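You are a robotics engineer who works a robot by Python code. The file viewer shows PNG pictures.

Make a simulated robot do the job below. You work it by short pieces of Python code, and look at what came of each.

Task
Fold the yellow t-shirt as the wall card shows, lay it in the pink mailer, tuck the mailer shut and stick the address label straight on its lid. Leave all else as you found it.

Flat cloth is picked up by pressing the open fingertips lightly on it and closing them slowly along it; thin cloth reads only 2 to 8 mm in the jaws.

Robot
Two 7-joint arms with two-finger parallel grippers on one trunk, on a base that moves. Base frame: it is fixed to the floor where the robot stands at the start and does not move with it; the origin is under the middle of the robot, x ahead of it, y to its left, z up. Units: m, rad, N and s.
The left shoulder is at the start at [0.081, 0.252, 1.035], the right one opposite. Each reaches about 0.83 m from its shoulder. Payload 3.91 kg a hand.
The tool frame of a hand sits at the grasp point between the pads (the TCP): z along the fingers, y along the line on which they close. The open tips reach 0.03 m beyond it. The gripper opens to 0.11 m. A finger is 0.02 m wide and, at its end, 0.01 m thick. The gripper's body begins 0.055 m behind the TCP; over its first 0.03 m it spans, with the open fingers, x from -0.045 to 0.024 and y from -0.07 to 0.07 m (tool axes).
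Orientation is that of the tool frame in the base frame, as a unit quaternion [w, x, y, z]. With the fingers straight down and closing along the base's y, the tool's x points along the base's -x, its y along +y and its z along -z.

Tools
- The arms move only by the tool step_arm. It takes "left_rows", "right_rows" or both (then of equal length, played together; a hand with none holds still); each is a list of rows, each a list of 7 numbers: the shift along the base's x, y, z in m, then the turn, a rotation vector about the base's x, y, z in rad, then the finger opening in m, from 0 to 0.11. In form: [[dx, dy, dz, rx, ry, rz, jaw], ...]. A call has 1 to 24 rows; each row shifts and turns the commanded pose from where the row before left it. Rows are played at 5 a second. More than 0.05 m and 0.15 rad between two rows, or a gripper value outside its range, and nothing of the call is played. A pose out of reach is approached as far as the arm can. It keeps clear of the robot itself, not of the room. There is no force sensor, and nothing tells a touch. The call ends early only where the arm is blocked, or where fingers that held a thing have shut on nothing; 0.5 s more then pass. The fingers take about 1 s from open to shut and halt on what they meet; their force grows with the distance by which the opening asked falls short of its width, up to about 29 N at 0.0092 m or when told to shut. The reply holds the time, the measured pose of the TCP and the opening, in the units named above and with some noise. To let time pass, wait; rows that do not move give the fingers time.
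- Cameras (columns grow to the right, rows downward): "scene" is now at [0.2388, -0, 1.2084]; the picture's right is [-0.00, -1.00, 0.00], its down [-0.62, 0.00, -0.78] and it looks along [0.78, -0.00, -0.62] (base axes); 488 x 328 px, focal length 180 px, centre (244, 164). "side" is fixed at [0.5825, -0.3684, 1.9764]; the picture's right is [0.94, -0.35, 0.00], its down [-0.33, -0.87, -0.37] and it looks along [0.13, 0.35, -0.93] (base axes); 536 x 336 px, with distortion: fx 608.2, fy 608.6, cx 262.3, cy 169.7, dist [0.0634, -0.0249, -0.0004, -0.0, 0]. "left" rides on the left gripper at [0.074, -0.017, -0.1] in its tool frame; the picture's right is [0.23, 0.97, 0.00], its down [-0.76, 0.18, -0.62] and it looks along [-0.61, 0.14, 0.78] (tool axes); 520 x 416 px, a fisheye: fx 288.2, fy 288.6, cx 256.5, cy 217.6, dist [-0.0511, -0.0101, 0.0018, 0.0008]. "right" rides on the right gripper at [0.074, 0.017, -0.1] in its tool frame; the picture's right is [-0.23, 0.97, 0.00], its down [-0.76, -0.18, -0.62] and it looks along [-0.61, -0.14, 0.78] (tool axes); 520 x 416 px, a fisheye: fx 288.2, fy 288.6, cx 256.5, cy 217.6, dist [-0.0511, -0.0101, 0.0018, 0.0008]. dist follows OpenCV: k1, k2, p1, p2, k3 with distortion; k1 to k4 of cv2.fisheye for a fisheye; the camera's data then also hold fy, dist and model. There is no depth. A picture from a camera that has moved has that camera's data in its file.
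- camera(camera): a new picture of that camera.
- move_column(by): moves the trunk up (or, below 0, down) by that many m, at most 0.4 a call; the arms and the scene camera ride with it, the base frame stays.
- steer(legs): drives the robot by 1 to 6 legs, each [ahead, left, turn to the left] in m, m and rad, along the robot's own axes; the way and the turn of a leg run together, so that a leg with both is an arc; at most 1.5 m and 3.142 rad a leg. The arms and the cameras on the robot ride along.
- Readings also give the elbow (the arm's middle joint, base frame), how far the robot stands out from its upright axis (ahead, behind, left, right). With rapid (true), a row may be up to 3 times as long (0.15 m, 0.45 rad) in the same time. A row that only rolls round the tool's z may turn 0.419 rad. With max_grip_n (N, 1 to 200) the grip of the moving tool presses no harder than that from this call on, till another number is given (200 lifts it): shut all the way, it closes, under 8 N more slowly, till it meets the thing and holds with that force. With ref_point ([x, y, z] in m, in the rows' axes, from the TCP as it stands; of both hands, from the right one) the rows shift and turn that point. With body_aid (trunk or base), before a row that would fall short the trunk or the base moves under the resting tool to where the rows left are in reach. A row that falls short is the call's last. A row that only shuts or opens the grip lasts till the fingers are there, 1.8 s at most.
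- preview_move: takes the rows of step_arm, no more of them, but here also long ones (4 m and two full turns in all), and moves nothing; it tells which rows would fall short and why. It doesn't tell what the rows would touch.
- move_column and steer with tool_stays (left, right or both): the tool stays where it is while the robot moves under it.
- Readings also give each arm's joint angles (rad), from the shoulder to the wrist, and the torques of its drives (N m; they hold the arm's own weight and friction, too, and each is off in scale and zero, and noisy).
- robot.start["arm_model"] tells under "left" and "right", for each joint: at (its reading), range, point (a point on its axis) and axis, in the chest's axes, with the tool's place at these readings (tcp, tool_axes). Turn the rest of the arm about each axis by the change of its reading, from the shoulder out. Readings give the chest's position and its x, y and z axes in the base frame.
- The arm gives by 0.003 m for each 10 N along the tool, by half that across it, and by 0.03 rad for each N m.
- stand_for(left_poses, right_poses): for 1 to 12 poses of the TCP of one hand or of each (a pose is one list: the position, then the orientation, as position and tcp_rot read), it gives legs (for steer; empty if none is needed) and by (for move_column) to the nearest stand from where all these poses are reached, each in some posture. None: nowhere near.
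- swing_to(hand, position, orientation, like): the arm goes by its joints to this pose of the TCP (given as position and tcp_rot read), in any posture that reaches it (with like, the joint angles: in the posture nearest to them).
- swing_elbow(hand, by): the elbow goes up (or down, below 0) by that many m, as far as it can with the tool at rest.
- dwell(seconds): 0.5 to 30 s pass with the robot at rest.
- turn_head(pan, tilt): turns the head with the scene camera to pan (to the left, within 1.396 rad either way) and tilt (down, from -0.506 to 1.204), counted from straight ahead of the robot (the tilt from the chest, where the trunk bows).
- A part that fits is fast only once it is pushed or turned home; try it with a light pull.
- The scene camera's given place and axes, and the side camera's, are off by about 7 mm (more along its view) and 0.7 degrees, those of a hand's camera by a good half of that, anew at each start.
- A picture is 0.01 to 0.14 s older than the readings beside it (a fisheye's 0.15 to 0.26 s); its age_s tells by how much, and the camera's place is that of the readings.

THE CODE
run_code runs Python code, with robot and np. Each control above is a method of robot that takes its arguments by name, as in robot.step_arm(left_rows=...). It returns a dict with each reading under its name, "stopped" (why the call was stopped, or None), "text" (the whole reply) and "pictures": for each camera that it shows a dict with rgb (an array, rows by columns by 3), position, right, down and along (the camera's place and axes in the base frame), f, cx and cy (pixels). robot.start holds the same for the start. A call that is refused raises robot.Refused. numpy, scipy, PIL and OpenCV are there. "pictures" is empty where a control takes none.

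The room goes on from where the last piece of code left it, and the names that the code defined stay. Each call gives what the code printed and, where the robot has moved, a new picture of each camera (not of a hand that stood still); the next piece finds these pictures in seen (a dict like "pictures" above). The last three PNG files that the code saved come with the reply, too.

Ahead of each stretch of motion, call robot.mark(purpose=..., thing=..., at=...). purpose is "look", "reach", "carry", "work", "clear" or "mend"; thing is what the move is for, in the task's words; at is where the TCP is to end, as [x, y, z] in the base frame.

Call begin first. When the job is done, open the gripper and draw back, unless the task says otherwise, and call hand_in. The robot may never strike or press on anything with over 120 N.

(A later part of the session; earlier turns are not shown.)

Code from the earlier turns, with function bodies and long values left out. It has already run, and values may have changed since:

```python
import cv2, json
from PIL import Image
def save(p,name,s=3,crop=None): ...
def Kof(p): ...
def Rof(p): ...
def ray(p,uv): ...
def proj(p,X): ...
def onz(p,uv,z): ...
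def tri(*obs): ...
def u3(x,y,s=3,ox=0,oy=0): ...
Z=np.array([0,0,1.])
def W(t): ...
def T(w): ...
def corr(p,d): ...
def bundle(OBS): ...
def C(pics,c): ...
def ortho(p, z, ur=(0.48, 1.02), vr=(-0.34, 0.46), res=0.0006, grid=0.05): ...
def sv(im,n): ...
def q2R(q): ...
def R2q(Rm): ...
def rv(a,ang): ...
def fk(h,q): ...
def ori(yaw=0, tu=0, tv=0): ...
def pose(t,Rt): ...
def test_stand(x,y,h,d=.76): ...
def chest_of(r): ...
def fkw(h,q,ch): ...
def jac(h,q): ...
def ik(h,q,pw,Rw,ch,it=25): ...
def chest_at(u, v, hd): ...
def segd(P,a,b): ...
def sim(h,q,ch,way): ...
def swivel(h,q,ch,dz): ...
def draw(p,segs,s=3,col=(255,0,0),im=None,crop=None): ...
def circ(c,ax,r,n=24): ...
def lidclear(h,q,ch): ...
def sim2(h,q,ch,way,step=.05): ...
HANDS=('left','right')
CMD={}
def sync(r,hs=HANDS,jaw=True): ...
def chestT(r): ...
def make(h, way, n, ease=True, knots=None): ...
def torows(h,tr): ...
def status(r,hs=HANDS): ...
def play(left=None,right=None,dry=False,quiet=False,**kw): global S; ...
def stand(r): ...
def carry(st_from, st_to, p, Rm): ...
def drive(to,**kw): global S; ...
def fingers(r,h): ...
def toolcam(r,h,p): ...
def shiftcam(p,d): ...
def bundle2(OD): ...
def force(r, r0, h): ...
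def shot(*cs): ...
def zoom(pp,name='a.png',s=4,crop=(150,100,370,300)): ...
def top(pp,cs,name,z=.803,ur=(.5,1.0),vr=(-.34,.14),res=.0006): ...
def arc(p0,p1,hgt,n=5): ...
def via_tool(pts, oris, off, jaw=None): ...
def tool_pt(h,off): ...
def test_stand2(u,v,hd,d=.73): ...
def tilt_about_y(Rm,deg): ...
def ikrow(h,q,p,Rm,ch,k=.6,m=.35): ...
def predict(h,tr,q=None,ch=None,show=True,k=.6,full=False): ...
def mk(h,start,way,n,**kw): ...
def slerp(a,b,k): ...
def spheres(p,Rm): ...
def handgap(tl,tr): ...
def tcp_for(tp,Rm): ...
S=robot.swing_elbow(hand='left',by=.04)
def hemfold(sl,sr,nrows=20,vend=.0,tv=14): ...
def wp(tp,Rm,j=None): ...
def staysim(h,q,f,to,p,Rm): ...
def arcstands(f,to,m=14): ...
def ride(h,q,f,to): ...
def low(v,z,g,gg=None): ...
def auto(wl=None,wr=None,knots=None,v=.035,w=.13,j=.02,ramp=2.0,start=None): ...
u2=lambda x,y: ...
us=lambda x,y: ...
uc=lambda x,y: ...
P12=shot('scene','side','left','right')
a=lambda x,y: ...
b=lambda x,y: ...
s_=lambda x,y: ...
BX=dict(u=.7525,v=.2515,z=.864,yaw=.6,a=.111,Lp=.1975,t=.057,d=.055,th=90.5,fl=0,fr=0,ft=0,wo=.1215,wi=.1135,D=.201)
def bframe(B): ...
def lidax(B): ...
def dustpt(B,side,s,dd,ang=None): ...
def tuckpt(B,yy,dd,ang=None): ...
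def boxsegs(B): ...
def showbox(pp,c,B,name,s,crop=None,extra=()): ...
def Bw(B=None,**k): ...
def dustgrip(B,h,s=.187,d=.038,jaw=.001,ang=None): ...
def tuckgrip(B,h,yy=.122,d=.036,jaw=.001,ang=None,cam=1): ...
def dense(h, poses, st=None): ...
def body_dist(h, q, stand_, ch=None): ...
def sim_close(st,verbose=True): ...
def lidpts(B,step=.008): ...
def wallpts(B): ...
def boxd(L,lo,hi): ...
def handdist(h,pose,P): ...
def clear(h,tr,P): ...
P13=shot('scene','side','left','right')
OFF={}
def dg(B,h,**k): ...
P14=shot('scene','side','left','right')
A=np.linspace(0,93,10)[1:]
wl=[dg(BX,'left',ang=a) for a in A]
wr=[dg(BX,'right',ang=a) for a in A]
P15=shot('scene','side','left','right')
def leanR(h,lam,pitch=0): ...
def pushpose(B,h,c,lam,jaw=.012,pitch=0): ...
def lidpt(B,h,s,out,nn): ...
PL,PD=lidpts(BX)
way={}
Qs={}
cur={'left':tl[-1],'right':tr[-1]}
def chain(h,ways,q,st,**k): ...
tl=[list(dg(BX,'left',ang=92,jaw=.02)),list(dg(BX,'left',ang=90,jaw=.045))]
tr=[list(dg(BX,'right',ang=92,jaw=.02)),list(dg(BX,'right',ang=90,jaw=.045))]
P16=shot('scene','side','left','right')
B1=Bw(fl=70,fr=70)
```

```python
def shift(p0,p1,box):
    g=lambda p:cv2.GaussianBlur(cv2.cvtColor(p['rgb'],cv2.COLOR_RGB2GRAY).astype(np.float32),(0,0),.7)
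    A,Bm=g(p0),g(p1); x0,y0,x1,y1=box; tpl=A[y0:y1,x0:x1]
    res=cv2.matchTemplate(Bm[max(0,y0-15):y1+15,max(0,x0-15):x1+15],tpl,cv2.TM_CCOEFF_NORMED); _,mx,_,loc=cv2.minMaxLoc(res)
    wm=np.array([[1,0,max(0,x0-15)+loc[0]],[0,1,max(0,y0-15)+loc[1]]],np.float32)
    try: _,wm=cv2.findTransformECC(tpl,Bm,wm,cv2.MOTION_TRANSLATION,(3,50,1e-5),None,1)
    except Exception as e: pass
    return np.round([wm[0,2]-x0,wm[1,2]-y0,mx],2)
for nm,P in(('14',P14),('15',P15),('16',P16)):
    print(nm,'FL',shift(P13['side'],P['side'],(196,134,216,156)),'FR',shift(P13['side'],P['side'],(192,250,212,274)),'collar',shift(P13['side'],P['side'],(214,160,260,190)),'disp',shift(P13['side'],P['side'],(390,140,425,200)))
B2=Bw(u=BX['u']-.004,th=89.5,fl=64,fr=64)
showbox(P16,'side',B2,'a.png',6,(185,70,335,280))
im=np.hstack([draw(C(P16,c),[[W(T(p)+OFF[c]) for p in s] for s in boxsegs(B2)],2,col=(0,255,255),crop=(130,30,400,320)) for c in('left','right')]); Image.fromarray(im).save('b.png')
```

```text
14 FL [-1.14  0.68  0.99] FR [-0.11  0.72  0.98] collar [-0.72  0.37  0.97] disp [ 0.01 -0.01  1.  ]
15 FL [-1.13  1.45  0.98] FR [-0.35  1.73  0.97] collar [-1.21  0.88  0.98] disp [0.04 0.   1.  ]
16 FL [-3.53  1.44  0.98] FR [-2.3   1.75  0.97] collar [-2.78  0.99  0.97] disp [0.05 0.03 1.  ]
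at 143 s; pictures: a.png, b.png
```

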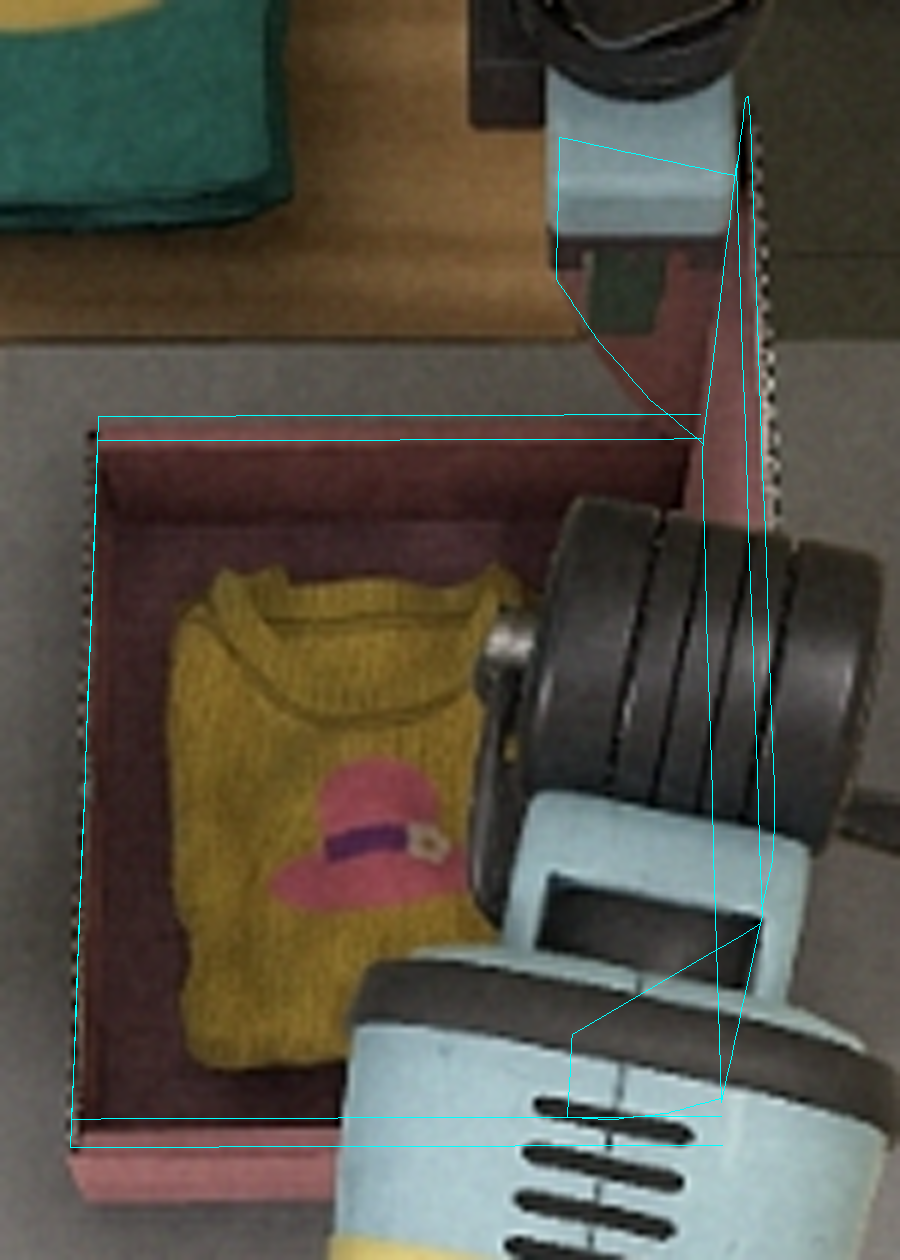

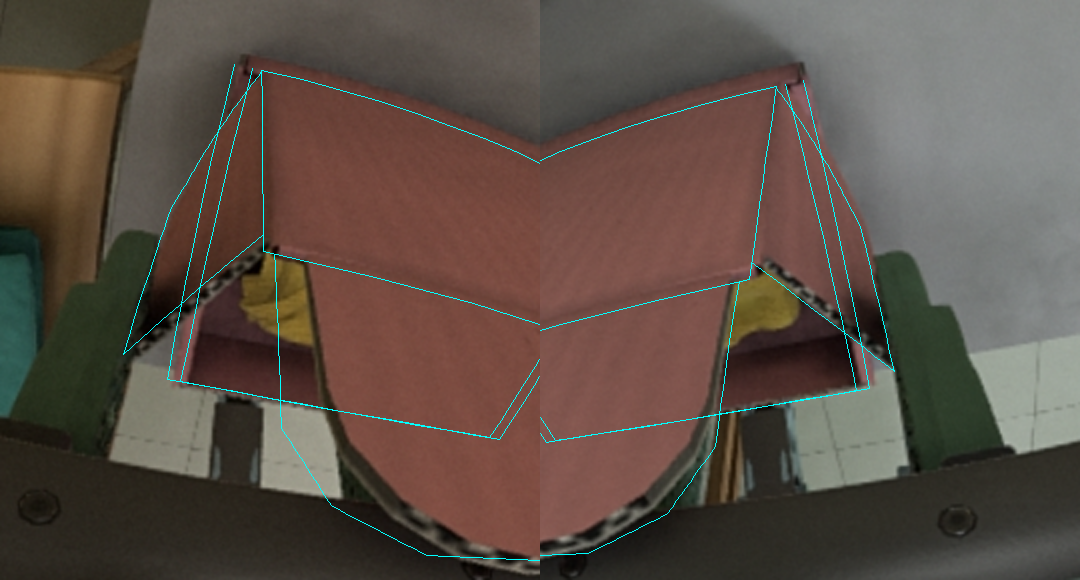

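```python
def boxfrom(B0,p0,p1,items,z=.864):
    # rigid shift of the box from side-camera patch shifts
    sd=C(p0,'side'); A=[];Bq=[]
    for ctr,box in items:
        d=shift(p0['side'],p1['side'],box); A.append(T(onz(sd,ctr,z))[:2]); Bq.append(T(onz(sd,np.array(ctr)+d[:2],z))[:2])
    A=np.array(A);Bq=np.array(Bq); a=A-A.mean(0); b=Bq-Bq.mean(0)
    w=np.arctan2((a[:,0]*b[:,1]-a[:,1]*b[:,0]).sum(),(a*b).sum()); o=rv(Z,w)[:2,:2]@(np.array([B0['u'],B0['v']])-A.mean(0))+Bq.mean(0)
    return Bw(B0,u=o[0],v=o[1],yaw=B0['yaw']+np.degrees(w))
ITEMS=[((204,141),(196,134,216,156)),((200,262),(192,250,212,274))]
BX0=dict(BX); BX=boxfrom(BX0,P13,P16,ITEMS); print({k:round(float(v),4) for k,v in BX.items()})
def holdpose(B,h,s,out,nn,lam,jaw=.045,follow=1.):
    o,e,y,n=lidax(B); sg=1 if h=='left' else -1; _,Rb=bframe(B)
    Rm=Rb@rv([0,1,0],-np.radians((90.5-B['th'])*follow))@ori(180,0,-sg*lam)
    sy=np.sign(Rm[:,1]@(y*sg)) if lam<89 else np.sign(-Rm[2,1])
    return (lidpt(B,h,s,out,nn)-Rm@np.array([0,sy*jaw/2,.03])+OFF[h],Rm,jaw)
for h in HANDS:
    o,e,y,n=lidax(BX); sg=1 if h=='left' else -1; sy=np.sign(CMD[h][1][:,1]@(y*sg)); c=tool_pt(h,(0,sy*.0225,.03))-OFF[h]-o
    print(h,'s,out,n',round(c@e,4),round(sg*c@y-BX['a'],4),round(c@n,4))
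for lam in(40,50,60):
    print('lam',lam); TR={}
    for h in HANDS:
        w1=[holdpose(BX,h,.1565,.010,.036,lam*.3),holdpose(BX,h,.156,.002,.037,lam*.65),holdpose(BX,h,.1555,-.001,.037,lam)]
        ths=np.linspace(90.5,22,9)[1:]; w2=[holdpose(Bw(th=t),h,.154,-.001,.037,lam) for t in ths]
        t1=dense(h,w1); q=predict(h,t1,k=1,show=False)[-1]; t2=dense(h,w2,t1[-1]); Q=predict(h,t2,q,k=1)
        print('   ',body_dist(h,Q[-1],stand(S)),'clear lean',clear(h,t1,lidpts(BX)[0]),'end lid',handdist(h,w2[-1],lidpts(Bw(th=22))[0]),'walls',handdist(h,w2[-1],wallpts(BX)),'dust',handdist(h,w2[-1],lidpts(Bw(th=22,fl=93,fr=93))[1][h]))
        TR[h]=t1+t2
    n=min(len(TR['left']),24); print(len(TR['left']),robot.preview_move(left_rows=torows('left',TR['left'][:n]),right_rows=torows('right',TR['right'][:n]))['text'])
```

```text
{'u': 0.7469, 'v': 0.25, 'z': 0.864, 'yaw': 1.259, 'a': 0.111, 'Lp': 0.1975, 't': 0.056, 'd': 0.055, 'th': 90.5, 'fl': 0.0, 'fr': 0.0, 'ft': 0.0, 'wo': 0.1245, 'wi': 0.1155, 'D': 0.202}
left s,out,n 0.1571 0.0238 0.0308
right s,out,n 0.157 0.0212 0.0339
lam 40
left q [-0.35  0.86 -0.31  2.33 -2.63  0.13  0.17] err 0.0104 margin 0.00 lid 0.050 step 0.94 elbow [0.18 0.66 1.03]
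    [[-0.08, 0.5, 1.03], [0.15, 0.31, 0.95]] clear lean [0.0237 0.0289 0.0107 0.0468] end lid [0.0271 0.0278 0.0251 0.0752] walls [0.0277 0.012  0.0514 0.1314] dust [0.0276 0.0012 0.0612 0.0962]
right q [-0.3   0.2  -0.43  2.31 -2.68  0.5  -0.3 ] err 0.0087 margin 0.00 lid 0.040 step 0.73 elbow [ 0.16 -0.15  0.94]
    [[-0.12, -0.31, 0.94], [0.15, -0.17, 0.95]] clear lean [0.0247 0.0202 0.0071 0.05  ] end lid [0.0262 0.0253 0.0236 0.0785] walls [0.012  0.0294 0.0508 0.1326] dust [0.0051 0.0214 0.0605 0.097 ]
19 left hand would fall short: row 15 (row 15: joint 4 at its end (1 is at the shoulder); short by 0.02 m and 0.105 rad; another posture of the arm reaches the last pose; with body_aid the robot looks for a place from which the rows are in reach)
lam 50
left q [-0.12  1.13 -0.58  2.24 -2.6  -0.12  0.33] err 0.0001 margin 0.09 lid 0.056 step 0.84 elbow [0.24 0.71 1.08]
    [[-0.0, 0.55, 1.08], [0.18, 0.34, 0.95]] clear lean [0.0235 0.0289 0.0105 0.0474] end lid [0.0271 0.0277 0.0355 0.0881] walls [0.0278 0.0115 0.0536 0.1331] dust [0.0246 0.0012 0.065  0.1001]
right q [-0.07  0.58 -0.63  2.27 -2.68  0.33  0.06] err 0.0000 margin 0.05 lid 0.041 step 0.40 elbow [ 0.24 -0.25  0.95]
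    [[-0.04, -0.42, 0.95], [0.18, -0.2, 0.95]] clear lean [0.0247 0.0201 0.0069 0.0505] end lid [0.0262 0.0254 0.0352 0.0923] walls [0.0119 0.0294 0.054  0.1352] dust [0.0051 0.0183 0.0654 0.1021]
20 every row is in reach
lam 60
left q [ 0.02  1.18 -0.67  2.13 -0.05  0.33 -2.15] err 0.0001 margin 0.22 lid 0.066 step 0.51 elbow [0.27 0.72 1.09]
    [[0.02, 0.55, 1.09], [0.21, 0.36, 0.93]] clear lean [0.0234 0.0288 0.0103 0.0478] end lid [0.0271 0.0277 0.048  0.1011] walls [0.0286 0.011  0.0568 0.1356] dust [0.0221 0.0012 0.0694 0.1047]
right q [ 0.23  0.83 -0.92  2.2  -2.61  0.1   0.25] err 0.0000 margin 0.14 lid 0.040 step 0.22 elbow [ 0.33 -0.31  0.99]
    [[0.04, -0.48, 0.99], [0.2, -0.22, 0.93]] clear lean [0.0246 0.02   0.0068 0.051 ] end lid [0.0262 0.0254 0.0489 0.1057] walls [0.0117 0.0296 0.0582 0.1383] dust [0.0051 0.0159 0.0708 0.1077]
21 every row is in reach
at 143 s; pictures: scene, side
```

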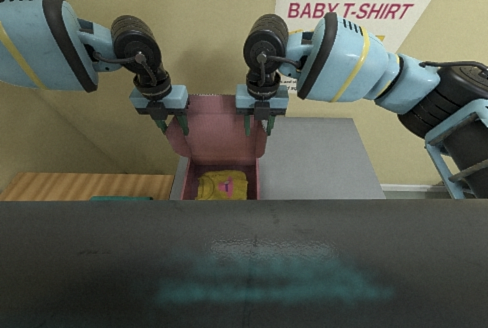

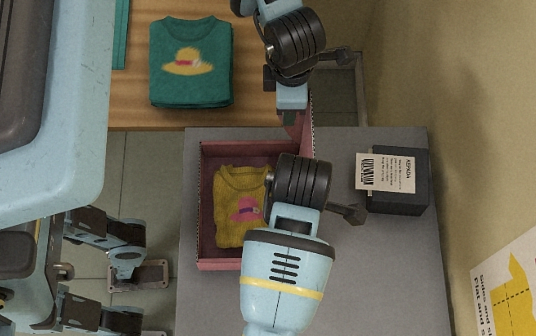

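```python
def holdpose(B,h,s,out,nn,lam,jaw=.045,follow=1.):
    o,e,y,n=lidax(B); sg=1 if h=='left' else -1; _,Rb=bframe(B)
    Rm=Rb@rv([0,1,0],-np.radians((90.5-B['th'])*follow))@ori(180,0,-sg*lam)
    sy=np.sign(ori(180)[1,1]*sg)
    return (lidpt(B,h,s,out,nn)-Rm@np.array([0,sy*jaw/2,.03])+OFF[h],Rm,jaw)
for lam in(72,80,88):
    print('lam',lam); TR={}
    for h in HANDS:
        w1=[holdpose(BX,h,.1565,.010,.036,lam*.2),holdpose(BX,h,.156,.002,.037,lam*.45),holdpose(BX,h,.1555,-.001,.037,lam*.7),holdpose(BX,h,.155,-.001,.037,lam)]
        ths=np.linspace(90.5,22,9)[1:]; w2=[holdpose(Bw(th=t),h,.154,-.001,.037,lam) for t in ths]
        t1=dense(h,w1); q=predict(h,t1,k=1)[-1]; t2=dense(h,w2,t1[-1]); Q=predict(h,t2,q,k=1)
        print('   j5',np.round([x[4] for x in Q],2),'j6',np.round([x[5] for x in Q],2))
        print('   ',body_dist(h,Q[-1],stand(S)),'clear lean',clear(h,t1,lidpts(BX)[0]),'end lid',handdist(h,w2[-1],lidpts(Bw(th=22))[0]),'walls',handdist(h,w2[-1],wallpts(BX)))
```

```text
lam 72
left q [ 1.44  1.12 -1.45  1.76 -0.46  0.91  0.01] err 0.0000 margin 0.60 lid 0.021 step 0.15 elbow [0.44 0.71 1.17]
left q [ 0.47  1.24 -1.12  1.99  0.02  0.6  -2.15] err 0.0000 margin 0.38 lid 0.081 step 0.29 elbow [0.32 0.73 1.11]
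   j5 [-0.47 -0.47 -0.47 -0.44 -0.38 -0.3  -0.2  -0.1  -0.02  0.01  0.02] j6 [0.87 0.81 0.72 0.65 0.59 0.54 0.52 0.52 0.54 0.58 0.6 ]
    [[0.07, 0.56, 1.1], [0.24, 0.38, 0.92]] clear lean [0.0236 0.0288 0.0106 0.0473] end lid [0.0274 0.0277 0.0647 0.1101] walls [0.0298 0.0108 0.0617 0.1372]
right q [ 1.02  0.74 -0.88  1.85 -1.16  0.88  0.6 ] err 0.0000 margin 0.33 lid 0.014 step 0.13 elbow [ 0.51 -0.29  1.06]
right q [ 0.15  0.74 -0.69  2.08 -1.19  0.43 -1.16] err 0.0001 margin 0.28 lid 0.040 step 0.34 elbow [ 0.31 -0.3   0.97]
   j5 [-1.19 -1.24 -1.32 -1.4  -1.47 -1.51 -1.51 -1.43 -1.31 -1.22 -1.19] j6 [0.84 0.77 0.69 0.6  0.52 0.44 0.37 0.32 0.34 0.39 0.43]
    [[0.02, -0.46, 0.97], [0.24, -0.25, 0.92]] clear lean [0.0245 0.0202 0.007  0.0505] end lid [0.0262 0.0263 0.067  0.1143] walls [0.0108 0.0302 0.0643 0.1402]
lam 80
left q [ 1.34  1.1  -1.39  1.7  -0.31  0.96 -0.15] err 0.0000 margin 0.60 lid 0.021 step 0.15 elbow [0.44 0.71 1.15]
left q [ 0.57  1.2  -1.17  1.88 -0.1   0.78 -2.02] err 0.0000 margin 0.50 lid 0.090 step 0.23 elbow [0.33 0.72 1.1 ]
   j5 [-0.31 -0.31 -0.3  -0.28 -0.24 -0.21 -0.17 -0.13 -0.11 -0.1  -0.1 ] j6 [0.93 0.88 0.83 0.79 0.75 0.73 0.72 0.72 0.74 0.76 0.78]
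    [[0.08, 0.55, 1.1], [0.27, 0.39, 0.91]] clear lean [0.0235 0.0288 0.0105 0.0475] end lid [0.0281 0.0277 0.0756 0.1147] walls [0.0304 0.0107 0.0655 0.1364]
right q [ 0.91  0.72 -0.8   1.81 -1.02  0.87  0.42] err 0.0000 margin 0.33 lid 0.014 step 0.14 elbow [ 0.49 -0.28  1.04]
right q [ 0.13  0.64 -0.55  1.98 -1.14  0.71 -1.22] err 0.0000 margin 0.39 lid 0.041 step 0.23 elbow [ 0.31 -0.27  0.95]
   j5 [-1.04 -1.08 -1.12 -1.16 -1.19 -1.21 -1.21 -1.19 -1.17 -1.15 -1.14] j6 [0.84 0.79 0.74 0.69 0.65 0.63 0.62 0.63 0.65 0.69 0.71]
    [[0.02, -0.44, 0.95], [0.27, -0.26, 0.91]] clear lean [0.0244 0.0201 0.0069 0.0507] end lid [0.0262 0.0263 0.0787 0.1193] walls [0.0105 0.0305 0.0689 0.1396]
lam 88
left q [ 1.24  1.08 -1.34  1.64 -0.17  1.02 -0.29] err 0.0000 margin 0.60 lid 0.021 step 0.15 elbow [0.43 0.7  1.14]
left q [ 0.62  1.14 -1.17  1.76 -0.19  0.97 -1.92] err 0.0000 margin 0.62 lid 0.096 step 0.18 elbow [0.35 0.71 1.08]
   j5 [-0.17 -0.17 -0.17 -0.17 -0.16 -0.16 -0.16 -0.16 -0.17 -0.18 -0.19] j6 [1.01 0.98 0.95 0.93 0.92 0.91 0.91 0.92 0.94 0.95 0.97]
    [[0.1, 0.54, 1.08], [0.3, 0.4, 0.9]] clear lean [0.0234 0.0288 0.0103 0.0478] end lid [0.0282 0.0277 0.0842 0.1174] walls [0.0303 0.0096 0.0697 0.134 ]
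right q [ 0.81  0.67 -0.72  1.76 -0.9   0.89  0.26] err 0.0000 margin 0.33 lid 0.014 step 0.15 elbow [ 0.48 -0.27  1.01]
right q [ 0.17  0.58 -0.5   1.88 -1.09  0.94 -1.26] err 0.0000 margin 0.50 lid 0.039 step 0.19 elbow [ 0.32 -0.25  0.94]
   j5 [-0.92 -0.94 -0.97 -1.   -1.02 -1.04 -1.06 -1.07 -1.08 -1.09 -1.09] j6 [0.88 0.85 0.83 0.82 0.82 0.82 0.84 0.86 0.89 0.93 0.94]
    [[0.03, -0.42, 0.94], [0.29, -0.26, 0.9]] clear lean [0.0244 0.02   0.0069 0.0509] end lid [0.0261 0.0268 0.088  0.122 ] walls [0.0104 0.0306 0.0738 0.1373]
at 143 s; pictures: none, as the robot has not moved
```

```python
X,e=tri((C(P12,'left'),u3(652,260,2)),(C(P16,'left'),u3(173,402,2)),(C(P12,'side'),u3(552,187,3))); print('hat band',T(X).round(3),e)
zt=T(X)[2]; cs=T(onz(C(P12,'side'),[u3(448,70,3),u3(695,70,3),u3(700,300,3),u3(450,300,3)],zt)[0]),
cs=np.array([T(x) for x in onz(C(P12,'side'),[u3(448,70,3),u3(695,70,3),u3(700,305,3),u3(450,305,3)],zt)]); print(cs.round(3))
TEAL=np.array([[u,v,zt+.004] for u in np.linspace(cs[:,0].min(),cs[:,0].max(),20) for v in np.linspace(cs[:,1].min(),cs[:,1].max(),20)])
def holdpose(B,h,s,out,nn,lam,jaw=.045,tilt=0):
    # nn: place of the finger's middle; the pivot is the tip corner next to the crease
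    o,e,y,n=lidax(B); sg=1 if h=='left' else -1; _,Rb=bframe(B)
    Rm=Rb@rv([0,1,0],-np.radians(90.5-B['th']))@ori(180,0,-sg*lam)@rv([0,1,0],-np.radians(tilt))
    sy=np.sign(ori(180)[1,1]*sg)
    return (lidpt(B,h,s,out,nn-.009)-Rm@np.array([.009,sy*jaw/2,.03])+OFF[h],Rm,jaw)
for lam,tilt in((80,0),(82,12),(85,15)):
    h='left'
    w1=[holdpose(BX,h,.1565,.010,.036,lam*.2),holdpose(BX,h,.156,.002,.037,lam*.45),holdpose(BX,h,.1555,-.001,.037,lam*.7),holdpose(BX,h,.155,-.001,.037,lam)]
    ths=np.linspace(90.5,22,9)[1:]; w2=[holdpose(Bw(th=t),h,.154,-.001,.037,lam,tilt=tilt*(90.5-t)/68.5) for t in ths]
    t1=dense(h,w1); q=predict(h,t1,k=1,show=False)[-1]; t2=dense(h,w2,t1[-1]); Q=predict(h,t2,q,k=1)
    print(lam,tilt,'dir',w2[-1][1][:,2].round(2),'teal',handdist(h,w2[-1],TEAL),'walls',handdist(h,w2[-1],wallpts(BX)),'lid',handdist(h,w2[-1],lidpts(Bw(th=22))[0]),fkw(h,Q[-1],chestT(S))[2][5].round(3))
```

```text
hat band [0.495 0.578 0.827] [array([-2.1,  3. ]), array([4.1, 1.2]), array([ 0.1, -1.1])]
[[0.412 0.675 0.827]
 [0.597 0.677 0.827]
 [0.605 0.479 0.827]
 [0.428 0.478 0.827]]
left q [ 0.57  1.2  -1.17  1.88 -0.1   0.78 -2.02] err 0.0000 margin 0.50 lid 0.090 step 0.23 elbow [0.33 0.72 1.1 ]
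80 0 dir [ 0.18 -0.98 -0.06] teal [0.0822 0.0566 0.002  0.1025] walls [0.0303 0.0107 0.0655 0.1364] lid [0.0281 0.0277 0.0756 0.1147] [0.525 0.568 0.91 ]
left q [ 0.75  1.25 -1.27  1.94 -0.37  0.73 -1.72] err 0.0000 margin 0.54 lid 0.092 step 0.17 elbow [0.35 0.73 1.12]
82 12 dir [ 0.07 -0.97 -0.24] teal [0.0938 0.0689 0.023  0.1309] walls [0.031  0.011  0.0766 0.1415] lid [0.0267 0.027  0.0721 0.1105] [0.549 0.568 0.949]
left q [ 0.8   1.24 -1.28  1.91 -0.45  0.79 -1.63] err 0.0001 margin 0.58 lid 0.094 step 0.14 elbow [0.36 0.73 1.12]
85 15 dir [ 0.   -0.96 -0.27] teal [0.0951 0.0713 0.0269 0.1353] walls [0.0313 0.0112 0.0794 0.1415] lid [0.0269 0.0266 0.0748 0.1102] [0.564 0.568 0.956]
at 143 s; pictures: none, as the robot has not moved
```

```python
LAM=84; TILT={'left':13,'right':4}
w={h:[holdpose(BX,h,.1565,.011,.035,LAM*.2),holdpose(BX,h,.156,.003,.0365,LAM*.45),holdpose(BX,h,.1555,-.001,.037,LAM*.7),holdpose(BX,h,.155,-.001,.037,LAM)] for h in HANDS}
# dense waypoints, so that the fingertip really stays put
def lin(a,xs,ys): return float(np.interp(a,xs,ys))
xs=[0,.2,.45,.7,1]
w={h:[holdpose(BX,h,lin(a,xs,[.157,.1565,.156,.1555,.155]),lin(a,xs,[.0225,.011,.003,-.001,-.001]),lin(a,xs,[.0325,.035,.0365,.037,.037]),LAM*a) for a in np.linspace(0,1,13)[1:]] for h in HANDS}
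tl,tr=auto(w['left'],w['right'],w=.12)
print(len(tl),robot.preview_move(left_rows=torows('left',tl),right_rows=torows('right',tr))['text'])
play(tl,tr)
P17=shot('scene','side','left','right')
BX=boxfrom(BX0,P13,P17,ITEMS); print({k:round(float(BX[k]),4) for k in('u','v','yaw')})
B1=Bw(fl=95,fr=95)
def handview(pp,c,B,s=2,crop=None):
    im=draw(C(pp,c),[[W(T(p)+OFF[c]) for p in sg] for sg in boxsegs(B)],s,col=(0,255,255),crop=crop); return im
Image.fromarray(np.hstack([handview(P17,c,B1) for c in HANDS])).save('a.png')
showbox(P17,'side',B1,'b.png',5,(170,40,360,300))
showbox(P17,'scene',B1,'c.png',6,(130,50,330,210))
```

```text
15 every row is in reach
left [0.7075 0.387  1.0444] off [ 1.1 -0.  -0.4] rot [-0.1  0.   0.4] gap 0.0447 q [ 1.29  1.09 -1.37  1.67 -0.23  0.98 -0.23] tau [12.27, 2.56, 7.39, 1.07, 0.77, 0.03, -0.1] elb [0.44 0.71 1.15]
right [0.7183 0.1041 1.0447] off [ 1.  -3.2 -0.1] rot [ 0.  -0.1 -0.4] gap 0.0448 q [ 0.85  0.7  -0.75  1.79 -0.96  0.88  0.34] tau [18.7, 5.25, 3.43, 4.28, 0.81, -0.51, 0.05] elb [ 0.48 -0.28  1.02]
{'u': 0.7464, 'v': 0.2505, 'yaw': 2.1392}
at 146 s; pictures: scene, right, left, side, b.png, c.png
```

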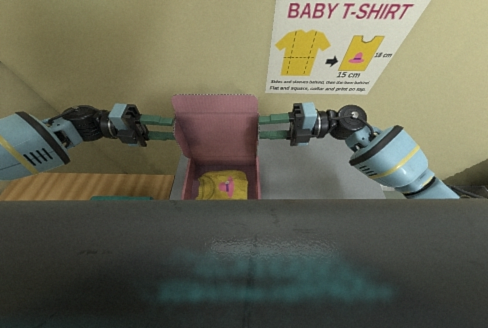

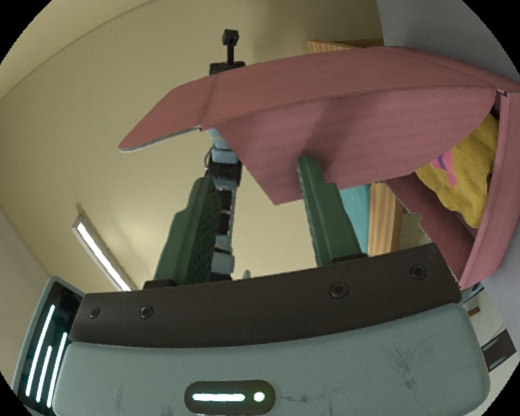

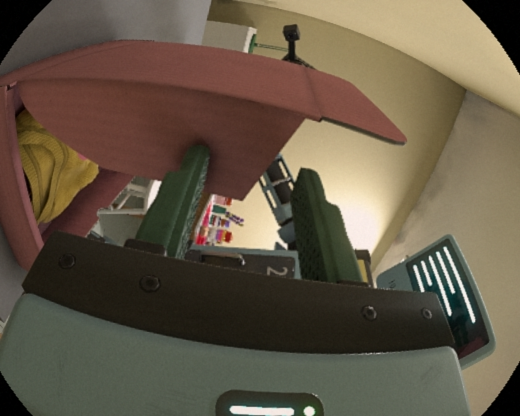

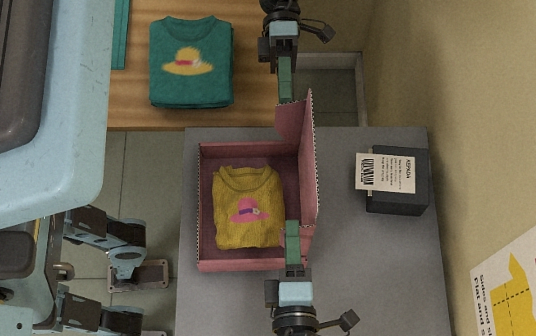

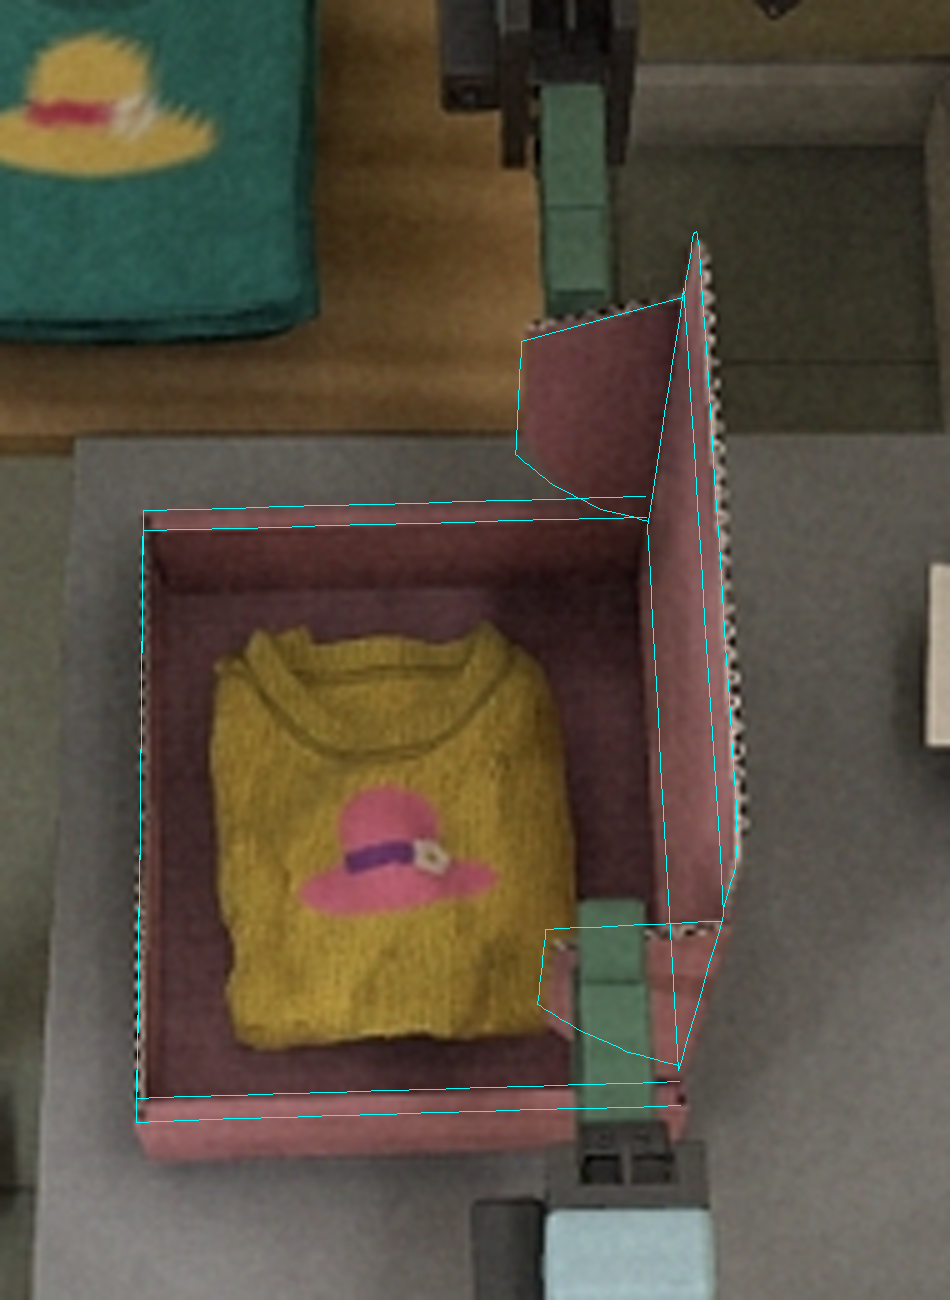

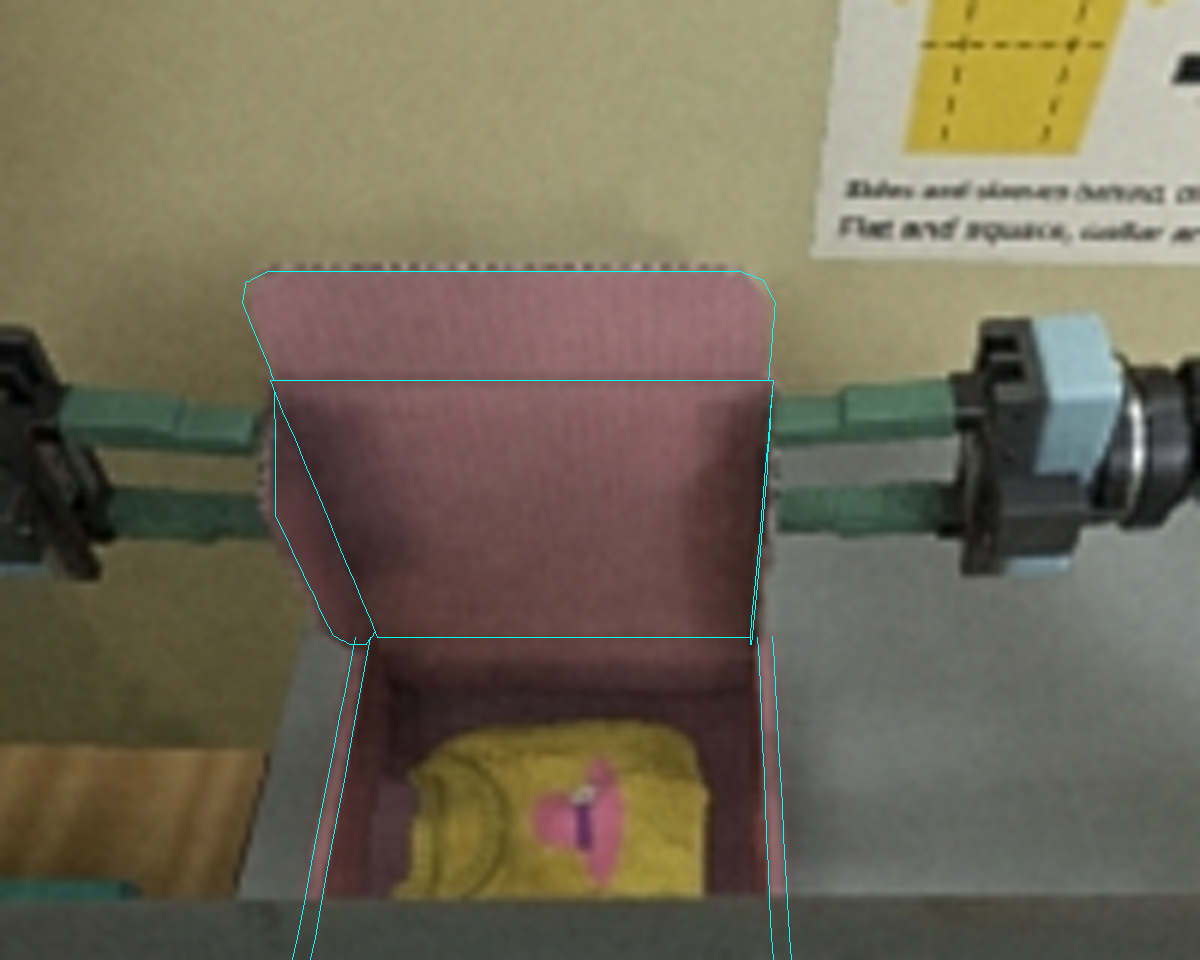

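```python
B1=Bw(fl=90,fr=90)
for c,nm in(('left','a.png'),('right','b.png')):
    Image.fromarray(handview(P17,c,B1,3,(0,10,520,300))).save(nm)
for h in HANDS:
    o,e,y,n=lidax(BX); sg=1 if h=='left' else -1; sy=np.sign(ori(180)[1,1]*sg); c=tool_pt(h,(0,sy*.0225,.03))-OFF[h]-o
    print(h,'s,out,n',round(c@e,4),round(sg*c@y-BX['a'],4),round(c@n,4))
showbox(P17,'side',B1,'c.png',8,(260,80,330,260))
```

```text
left s,out,n 0.1549 -0.0009 0.0348
right s,out,n 0.1549 -0.0011 0.0382
at 146 s; pictures: a.png, b.png, c.png
```

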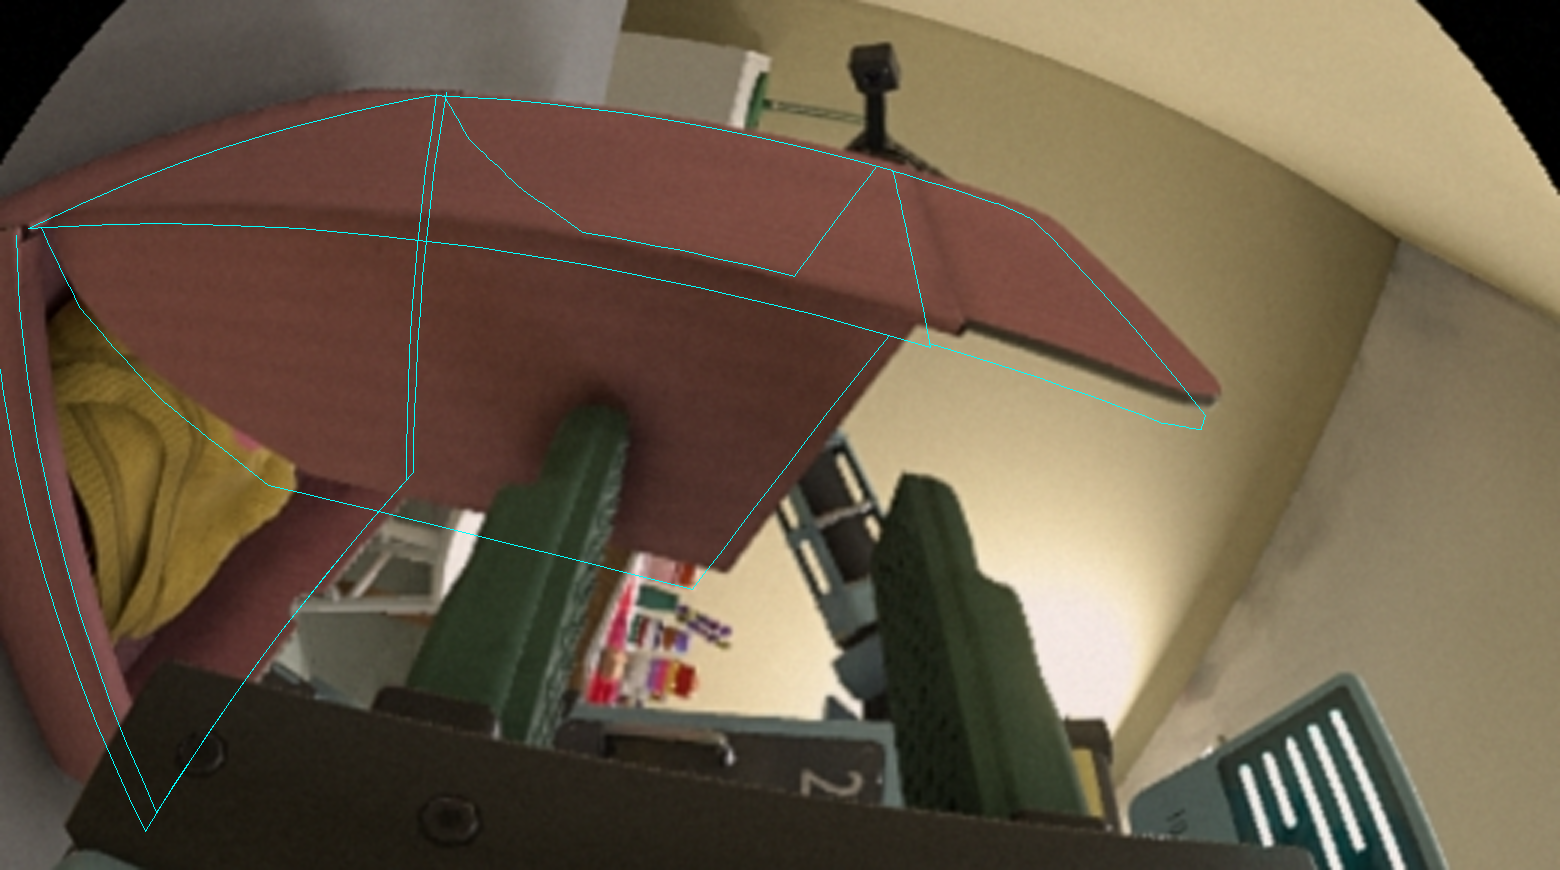

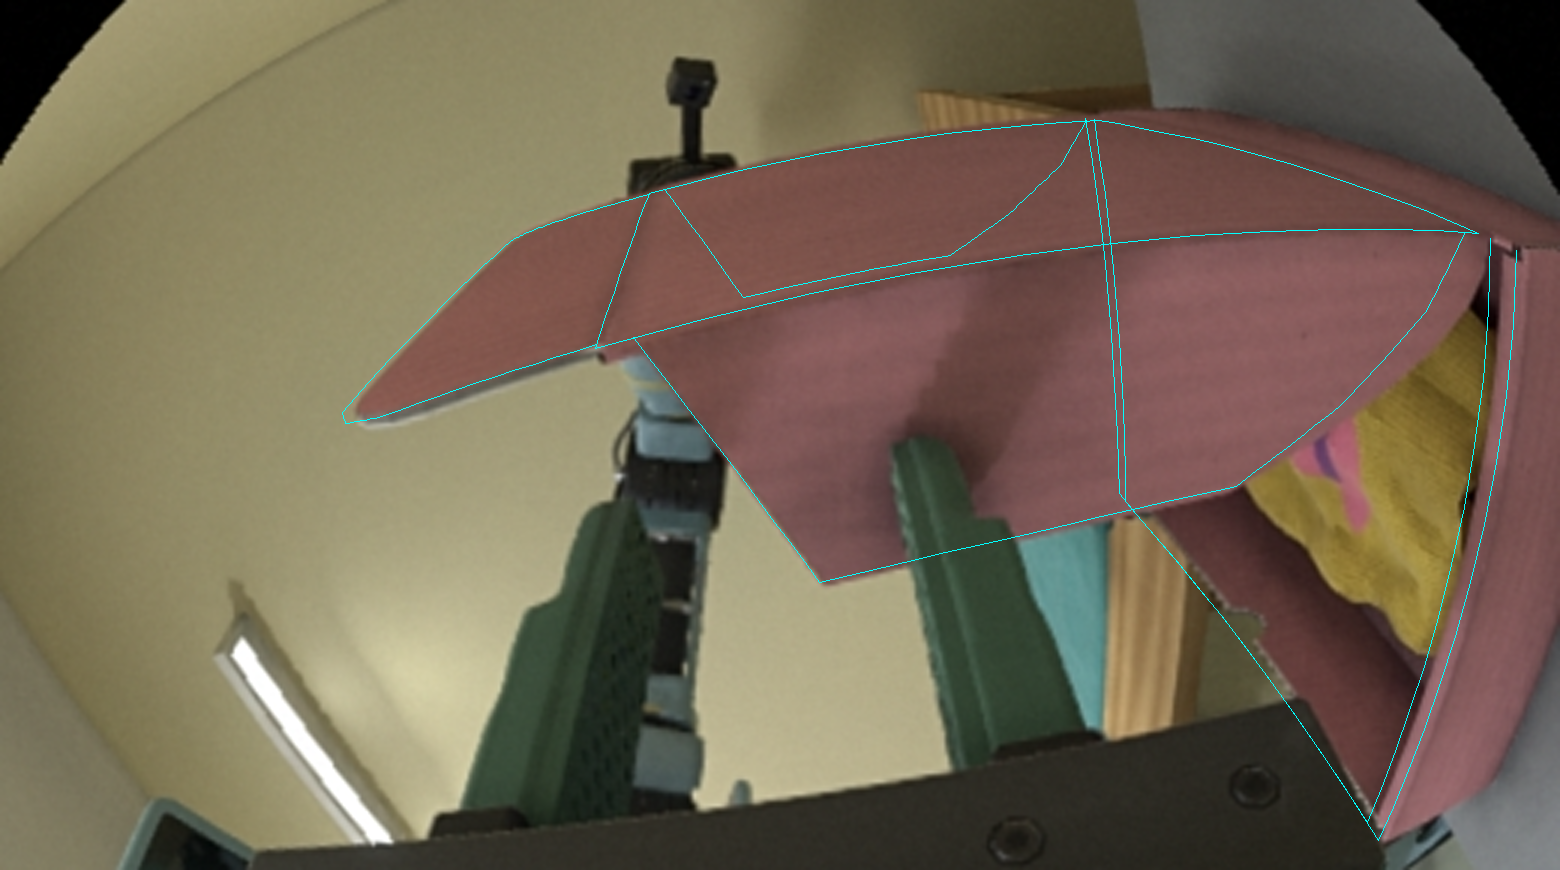

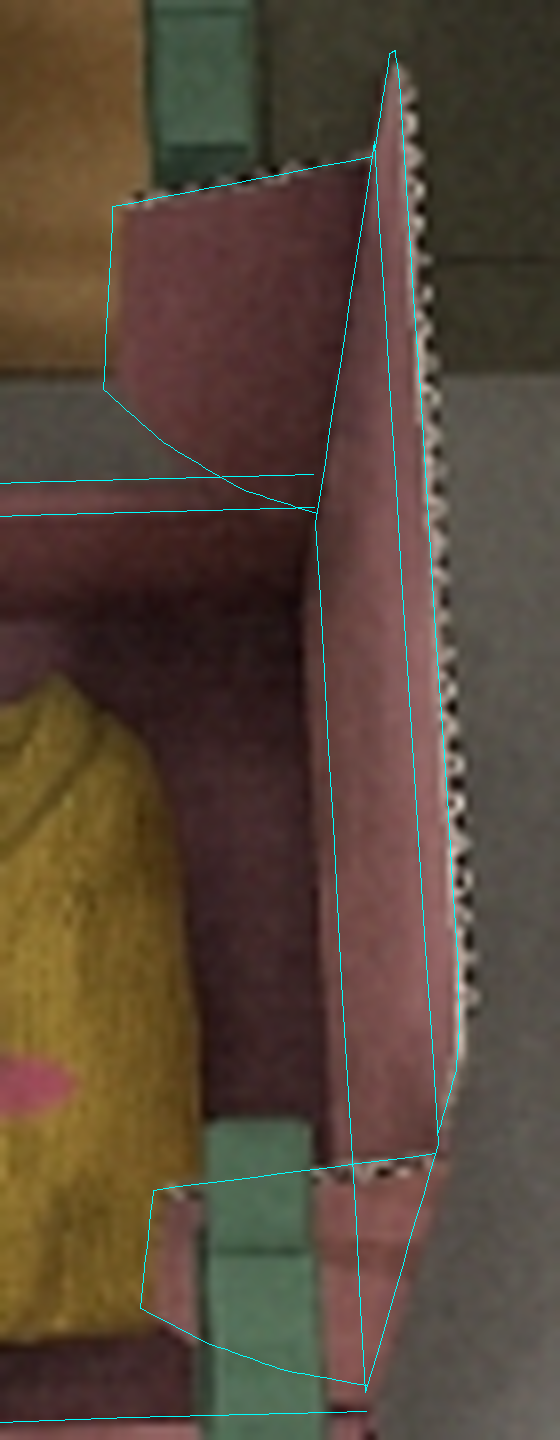

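```python
NN={'left':.0348,'right':.0382}
def swing(t0,t1,B,n=8):
    out={}
    for h in HANDS:
        out[h]=[holdpose(Bw(B,th=t),h,lin(t,[22,70,90.5],[.1535,.1535,.1549]),lin(t,[22,75,90.5],[-.0027,-.0027,-.001]),NN[h],LAM,tilt=TILT[h]*(90.5-t)/68.5) for t in np.linspace(t0,t1,n+1)[1:]]
    return out
w=swing(90.5,50,BX); tl,tr=auto(w['left'],w['right'],w=.085,v=.02)
print(len(tl),robot.preview_move(left_rows=torows('left',tl),right_rows=torows('right',tr))['text'])
robot.mark(purpose='work',thing='lid of the pink mailer',at=[float(x) for x in W(swing(90.5,22,BX)['right'][-1][0])])
play(tl,tr)
P18=shot('scene','side','left','right')
print(shift(P17['side'],P18['side'],(192,134,212,156)),shift(P17['side'],P18['side'],(190,250,210,274)))
B1=Bw(fl=93,fr=93,th=50)
for c,nm in(('left','a.png'),('right','b.png')):
    Image.fromarray(handview(P18,c,B1,2)).save(nm)
showbox(P18,'side',B1,'c.png',5,(170,60,360,300))
```

```text
11 every row is in reach
left [0.6018 0.3824 0.9816] off [1.  0.2 0.3] rot [-0.1 -0.3  0.2] gap 0.0449 q [ 0.95  1.25 -1.26  1.94 -0.33  0.86 -1.06] tau [8.76, 6.33, 5.61, 2.81, 0.67, 0.23, -0.03] elb [0.37 0.73 1.14]
right [0.6126 0.1021 0.9775] off [ 1.5 -2.5  0.3] rot [ 0.1 -0.2 -0.2] gap 0.0445 q [ 0.44  0.75 -0.63  2.04 -1.11  0.78 -0.45] tau [10.79, 5.75, 1.63, 5.18, 0.58, -0.23, 0.03] elb [ 0.39 -0.3   0.99]
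[-1.03  0.67  0.97] [-0.59  1.26  0.83]
at 149 s; pictures: scene, right, left, side, a.png, b.png, c.png
```

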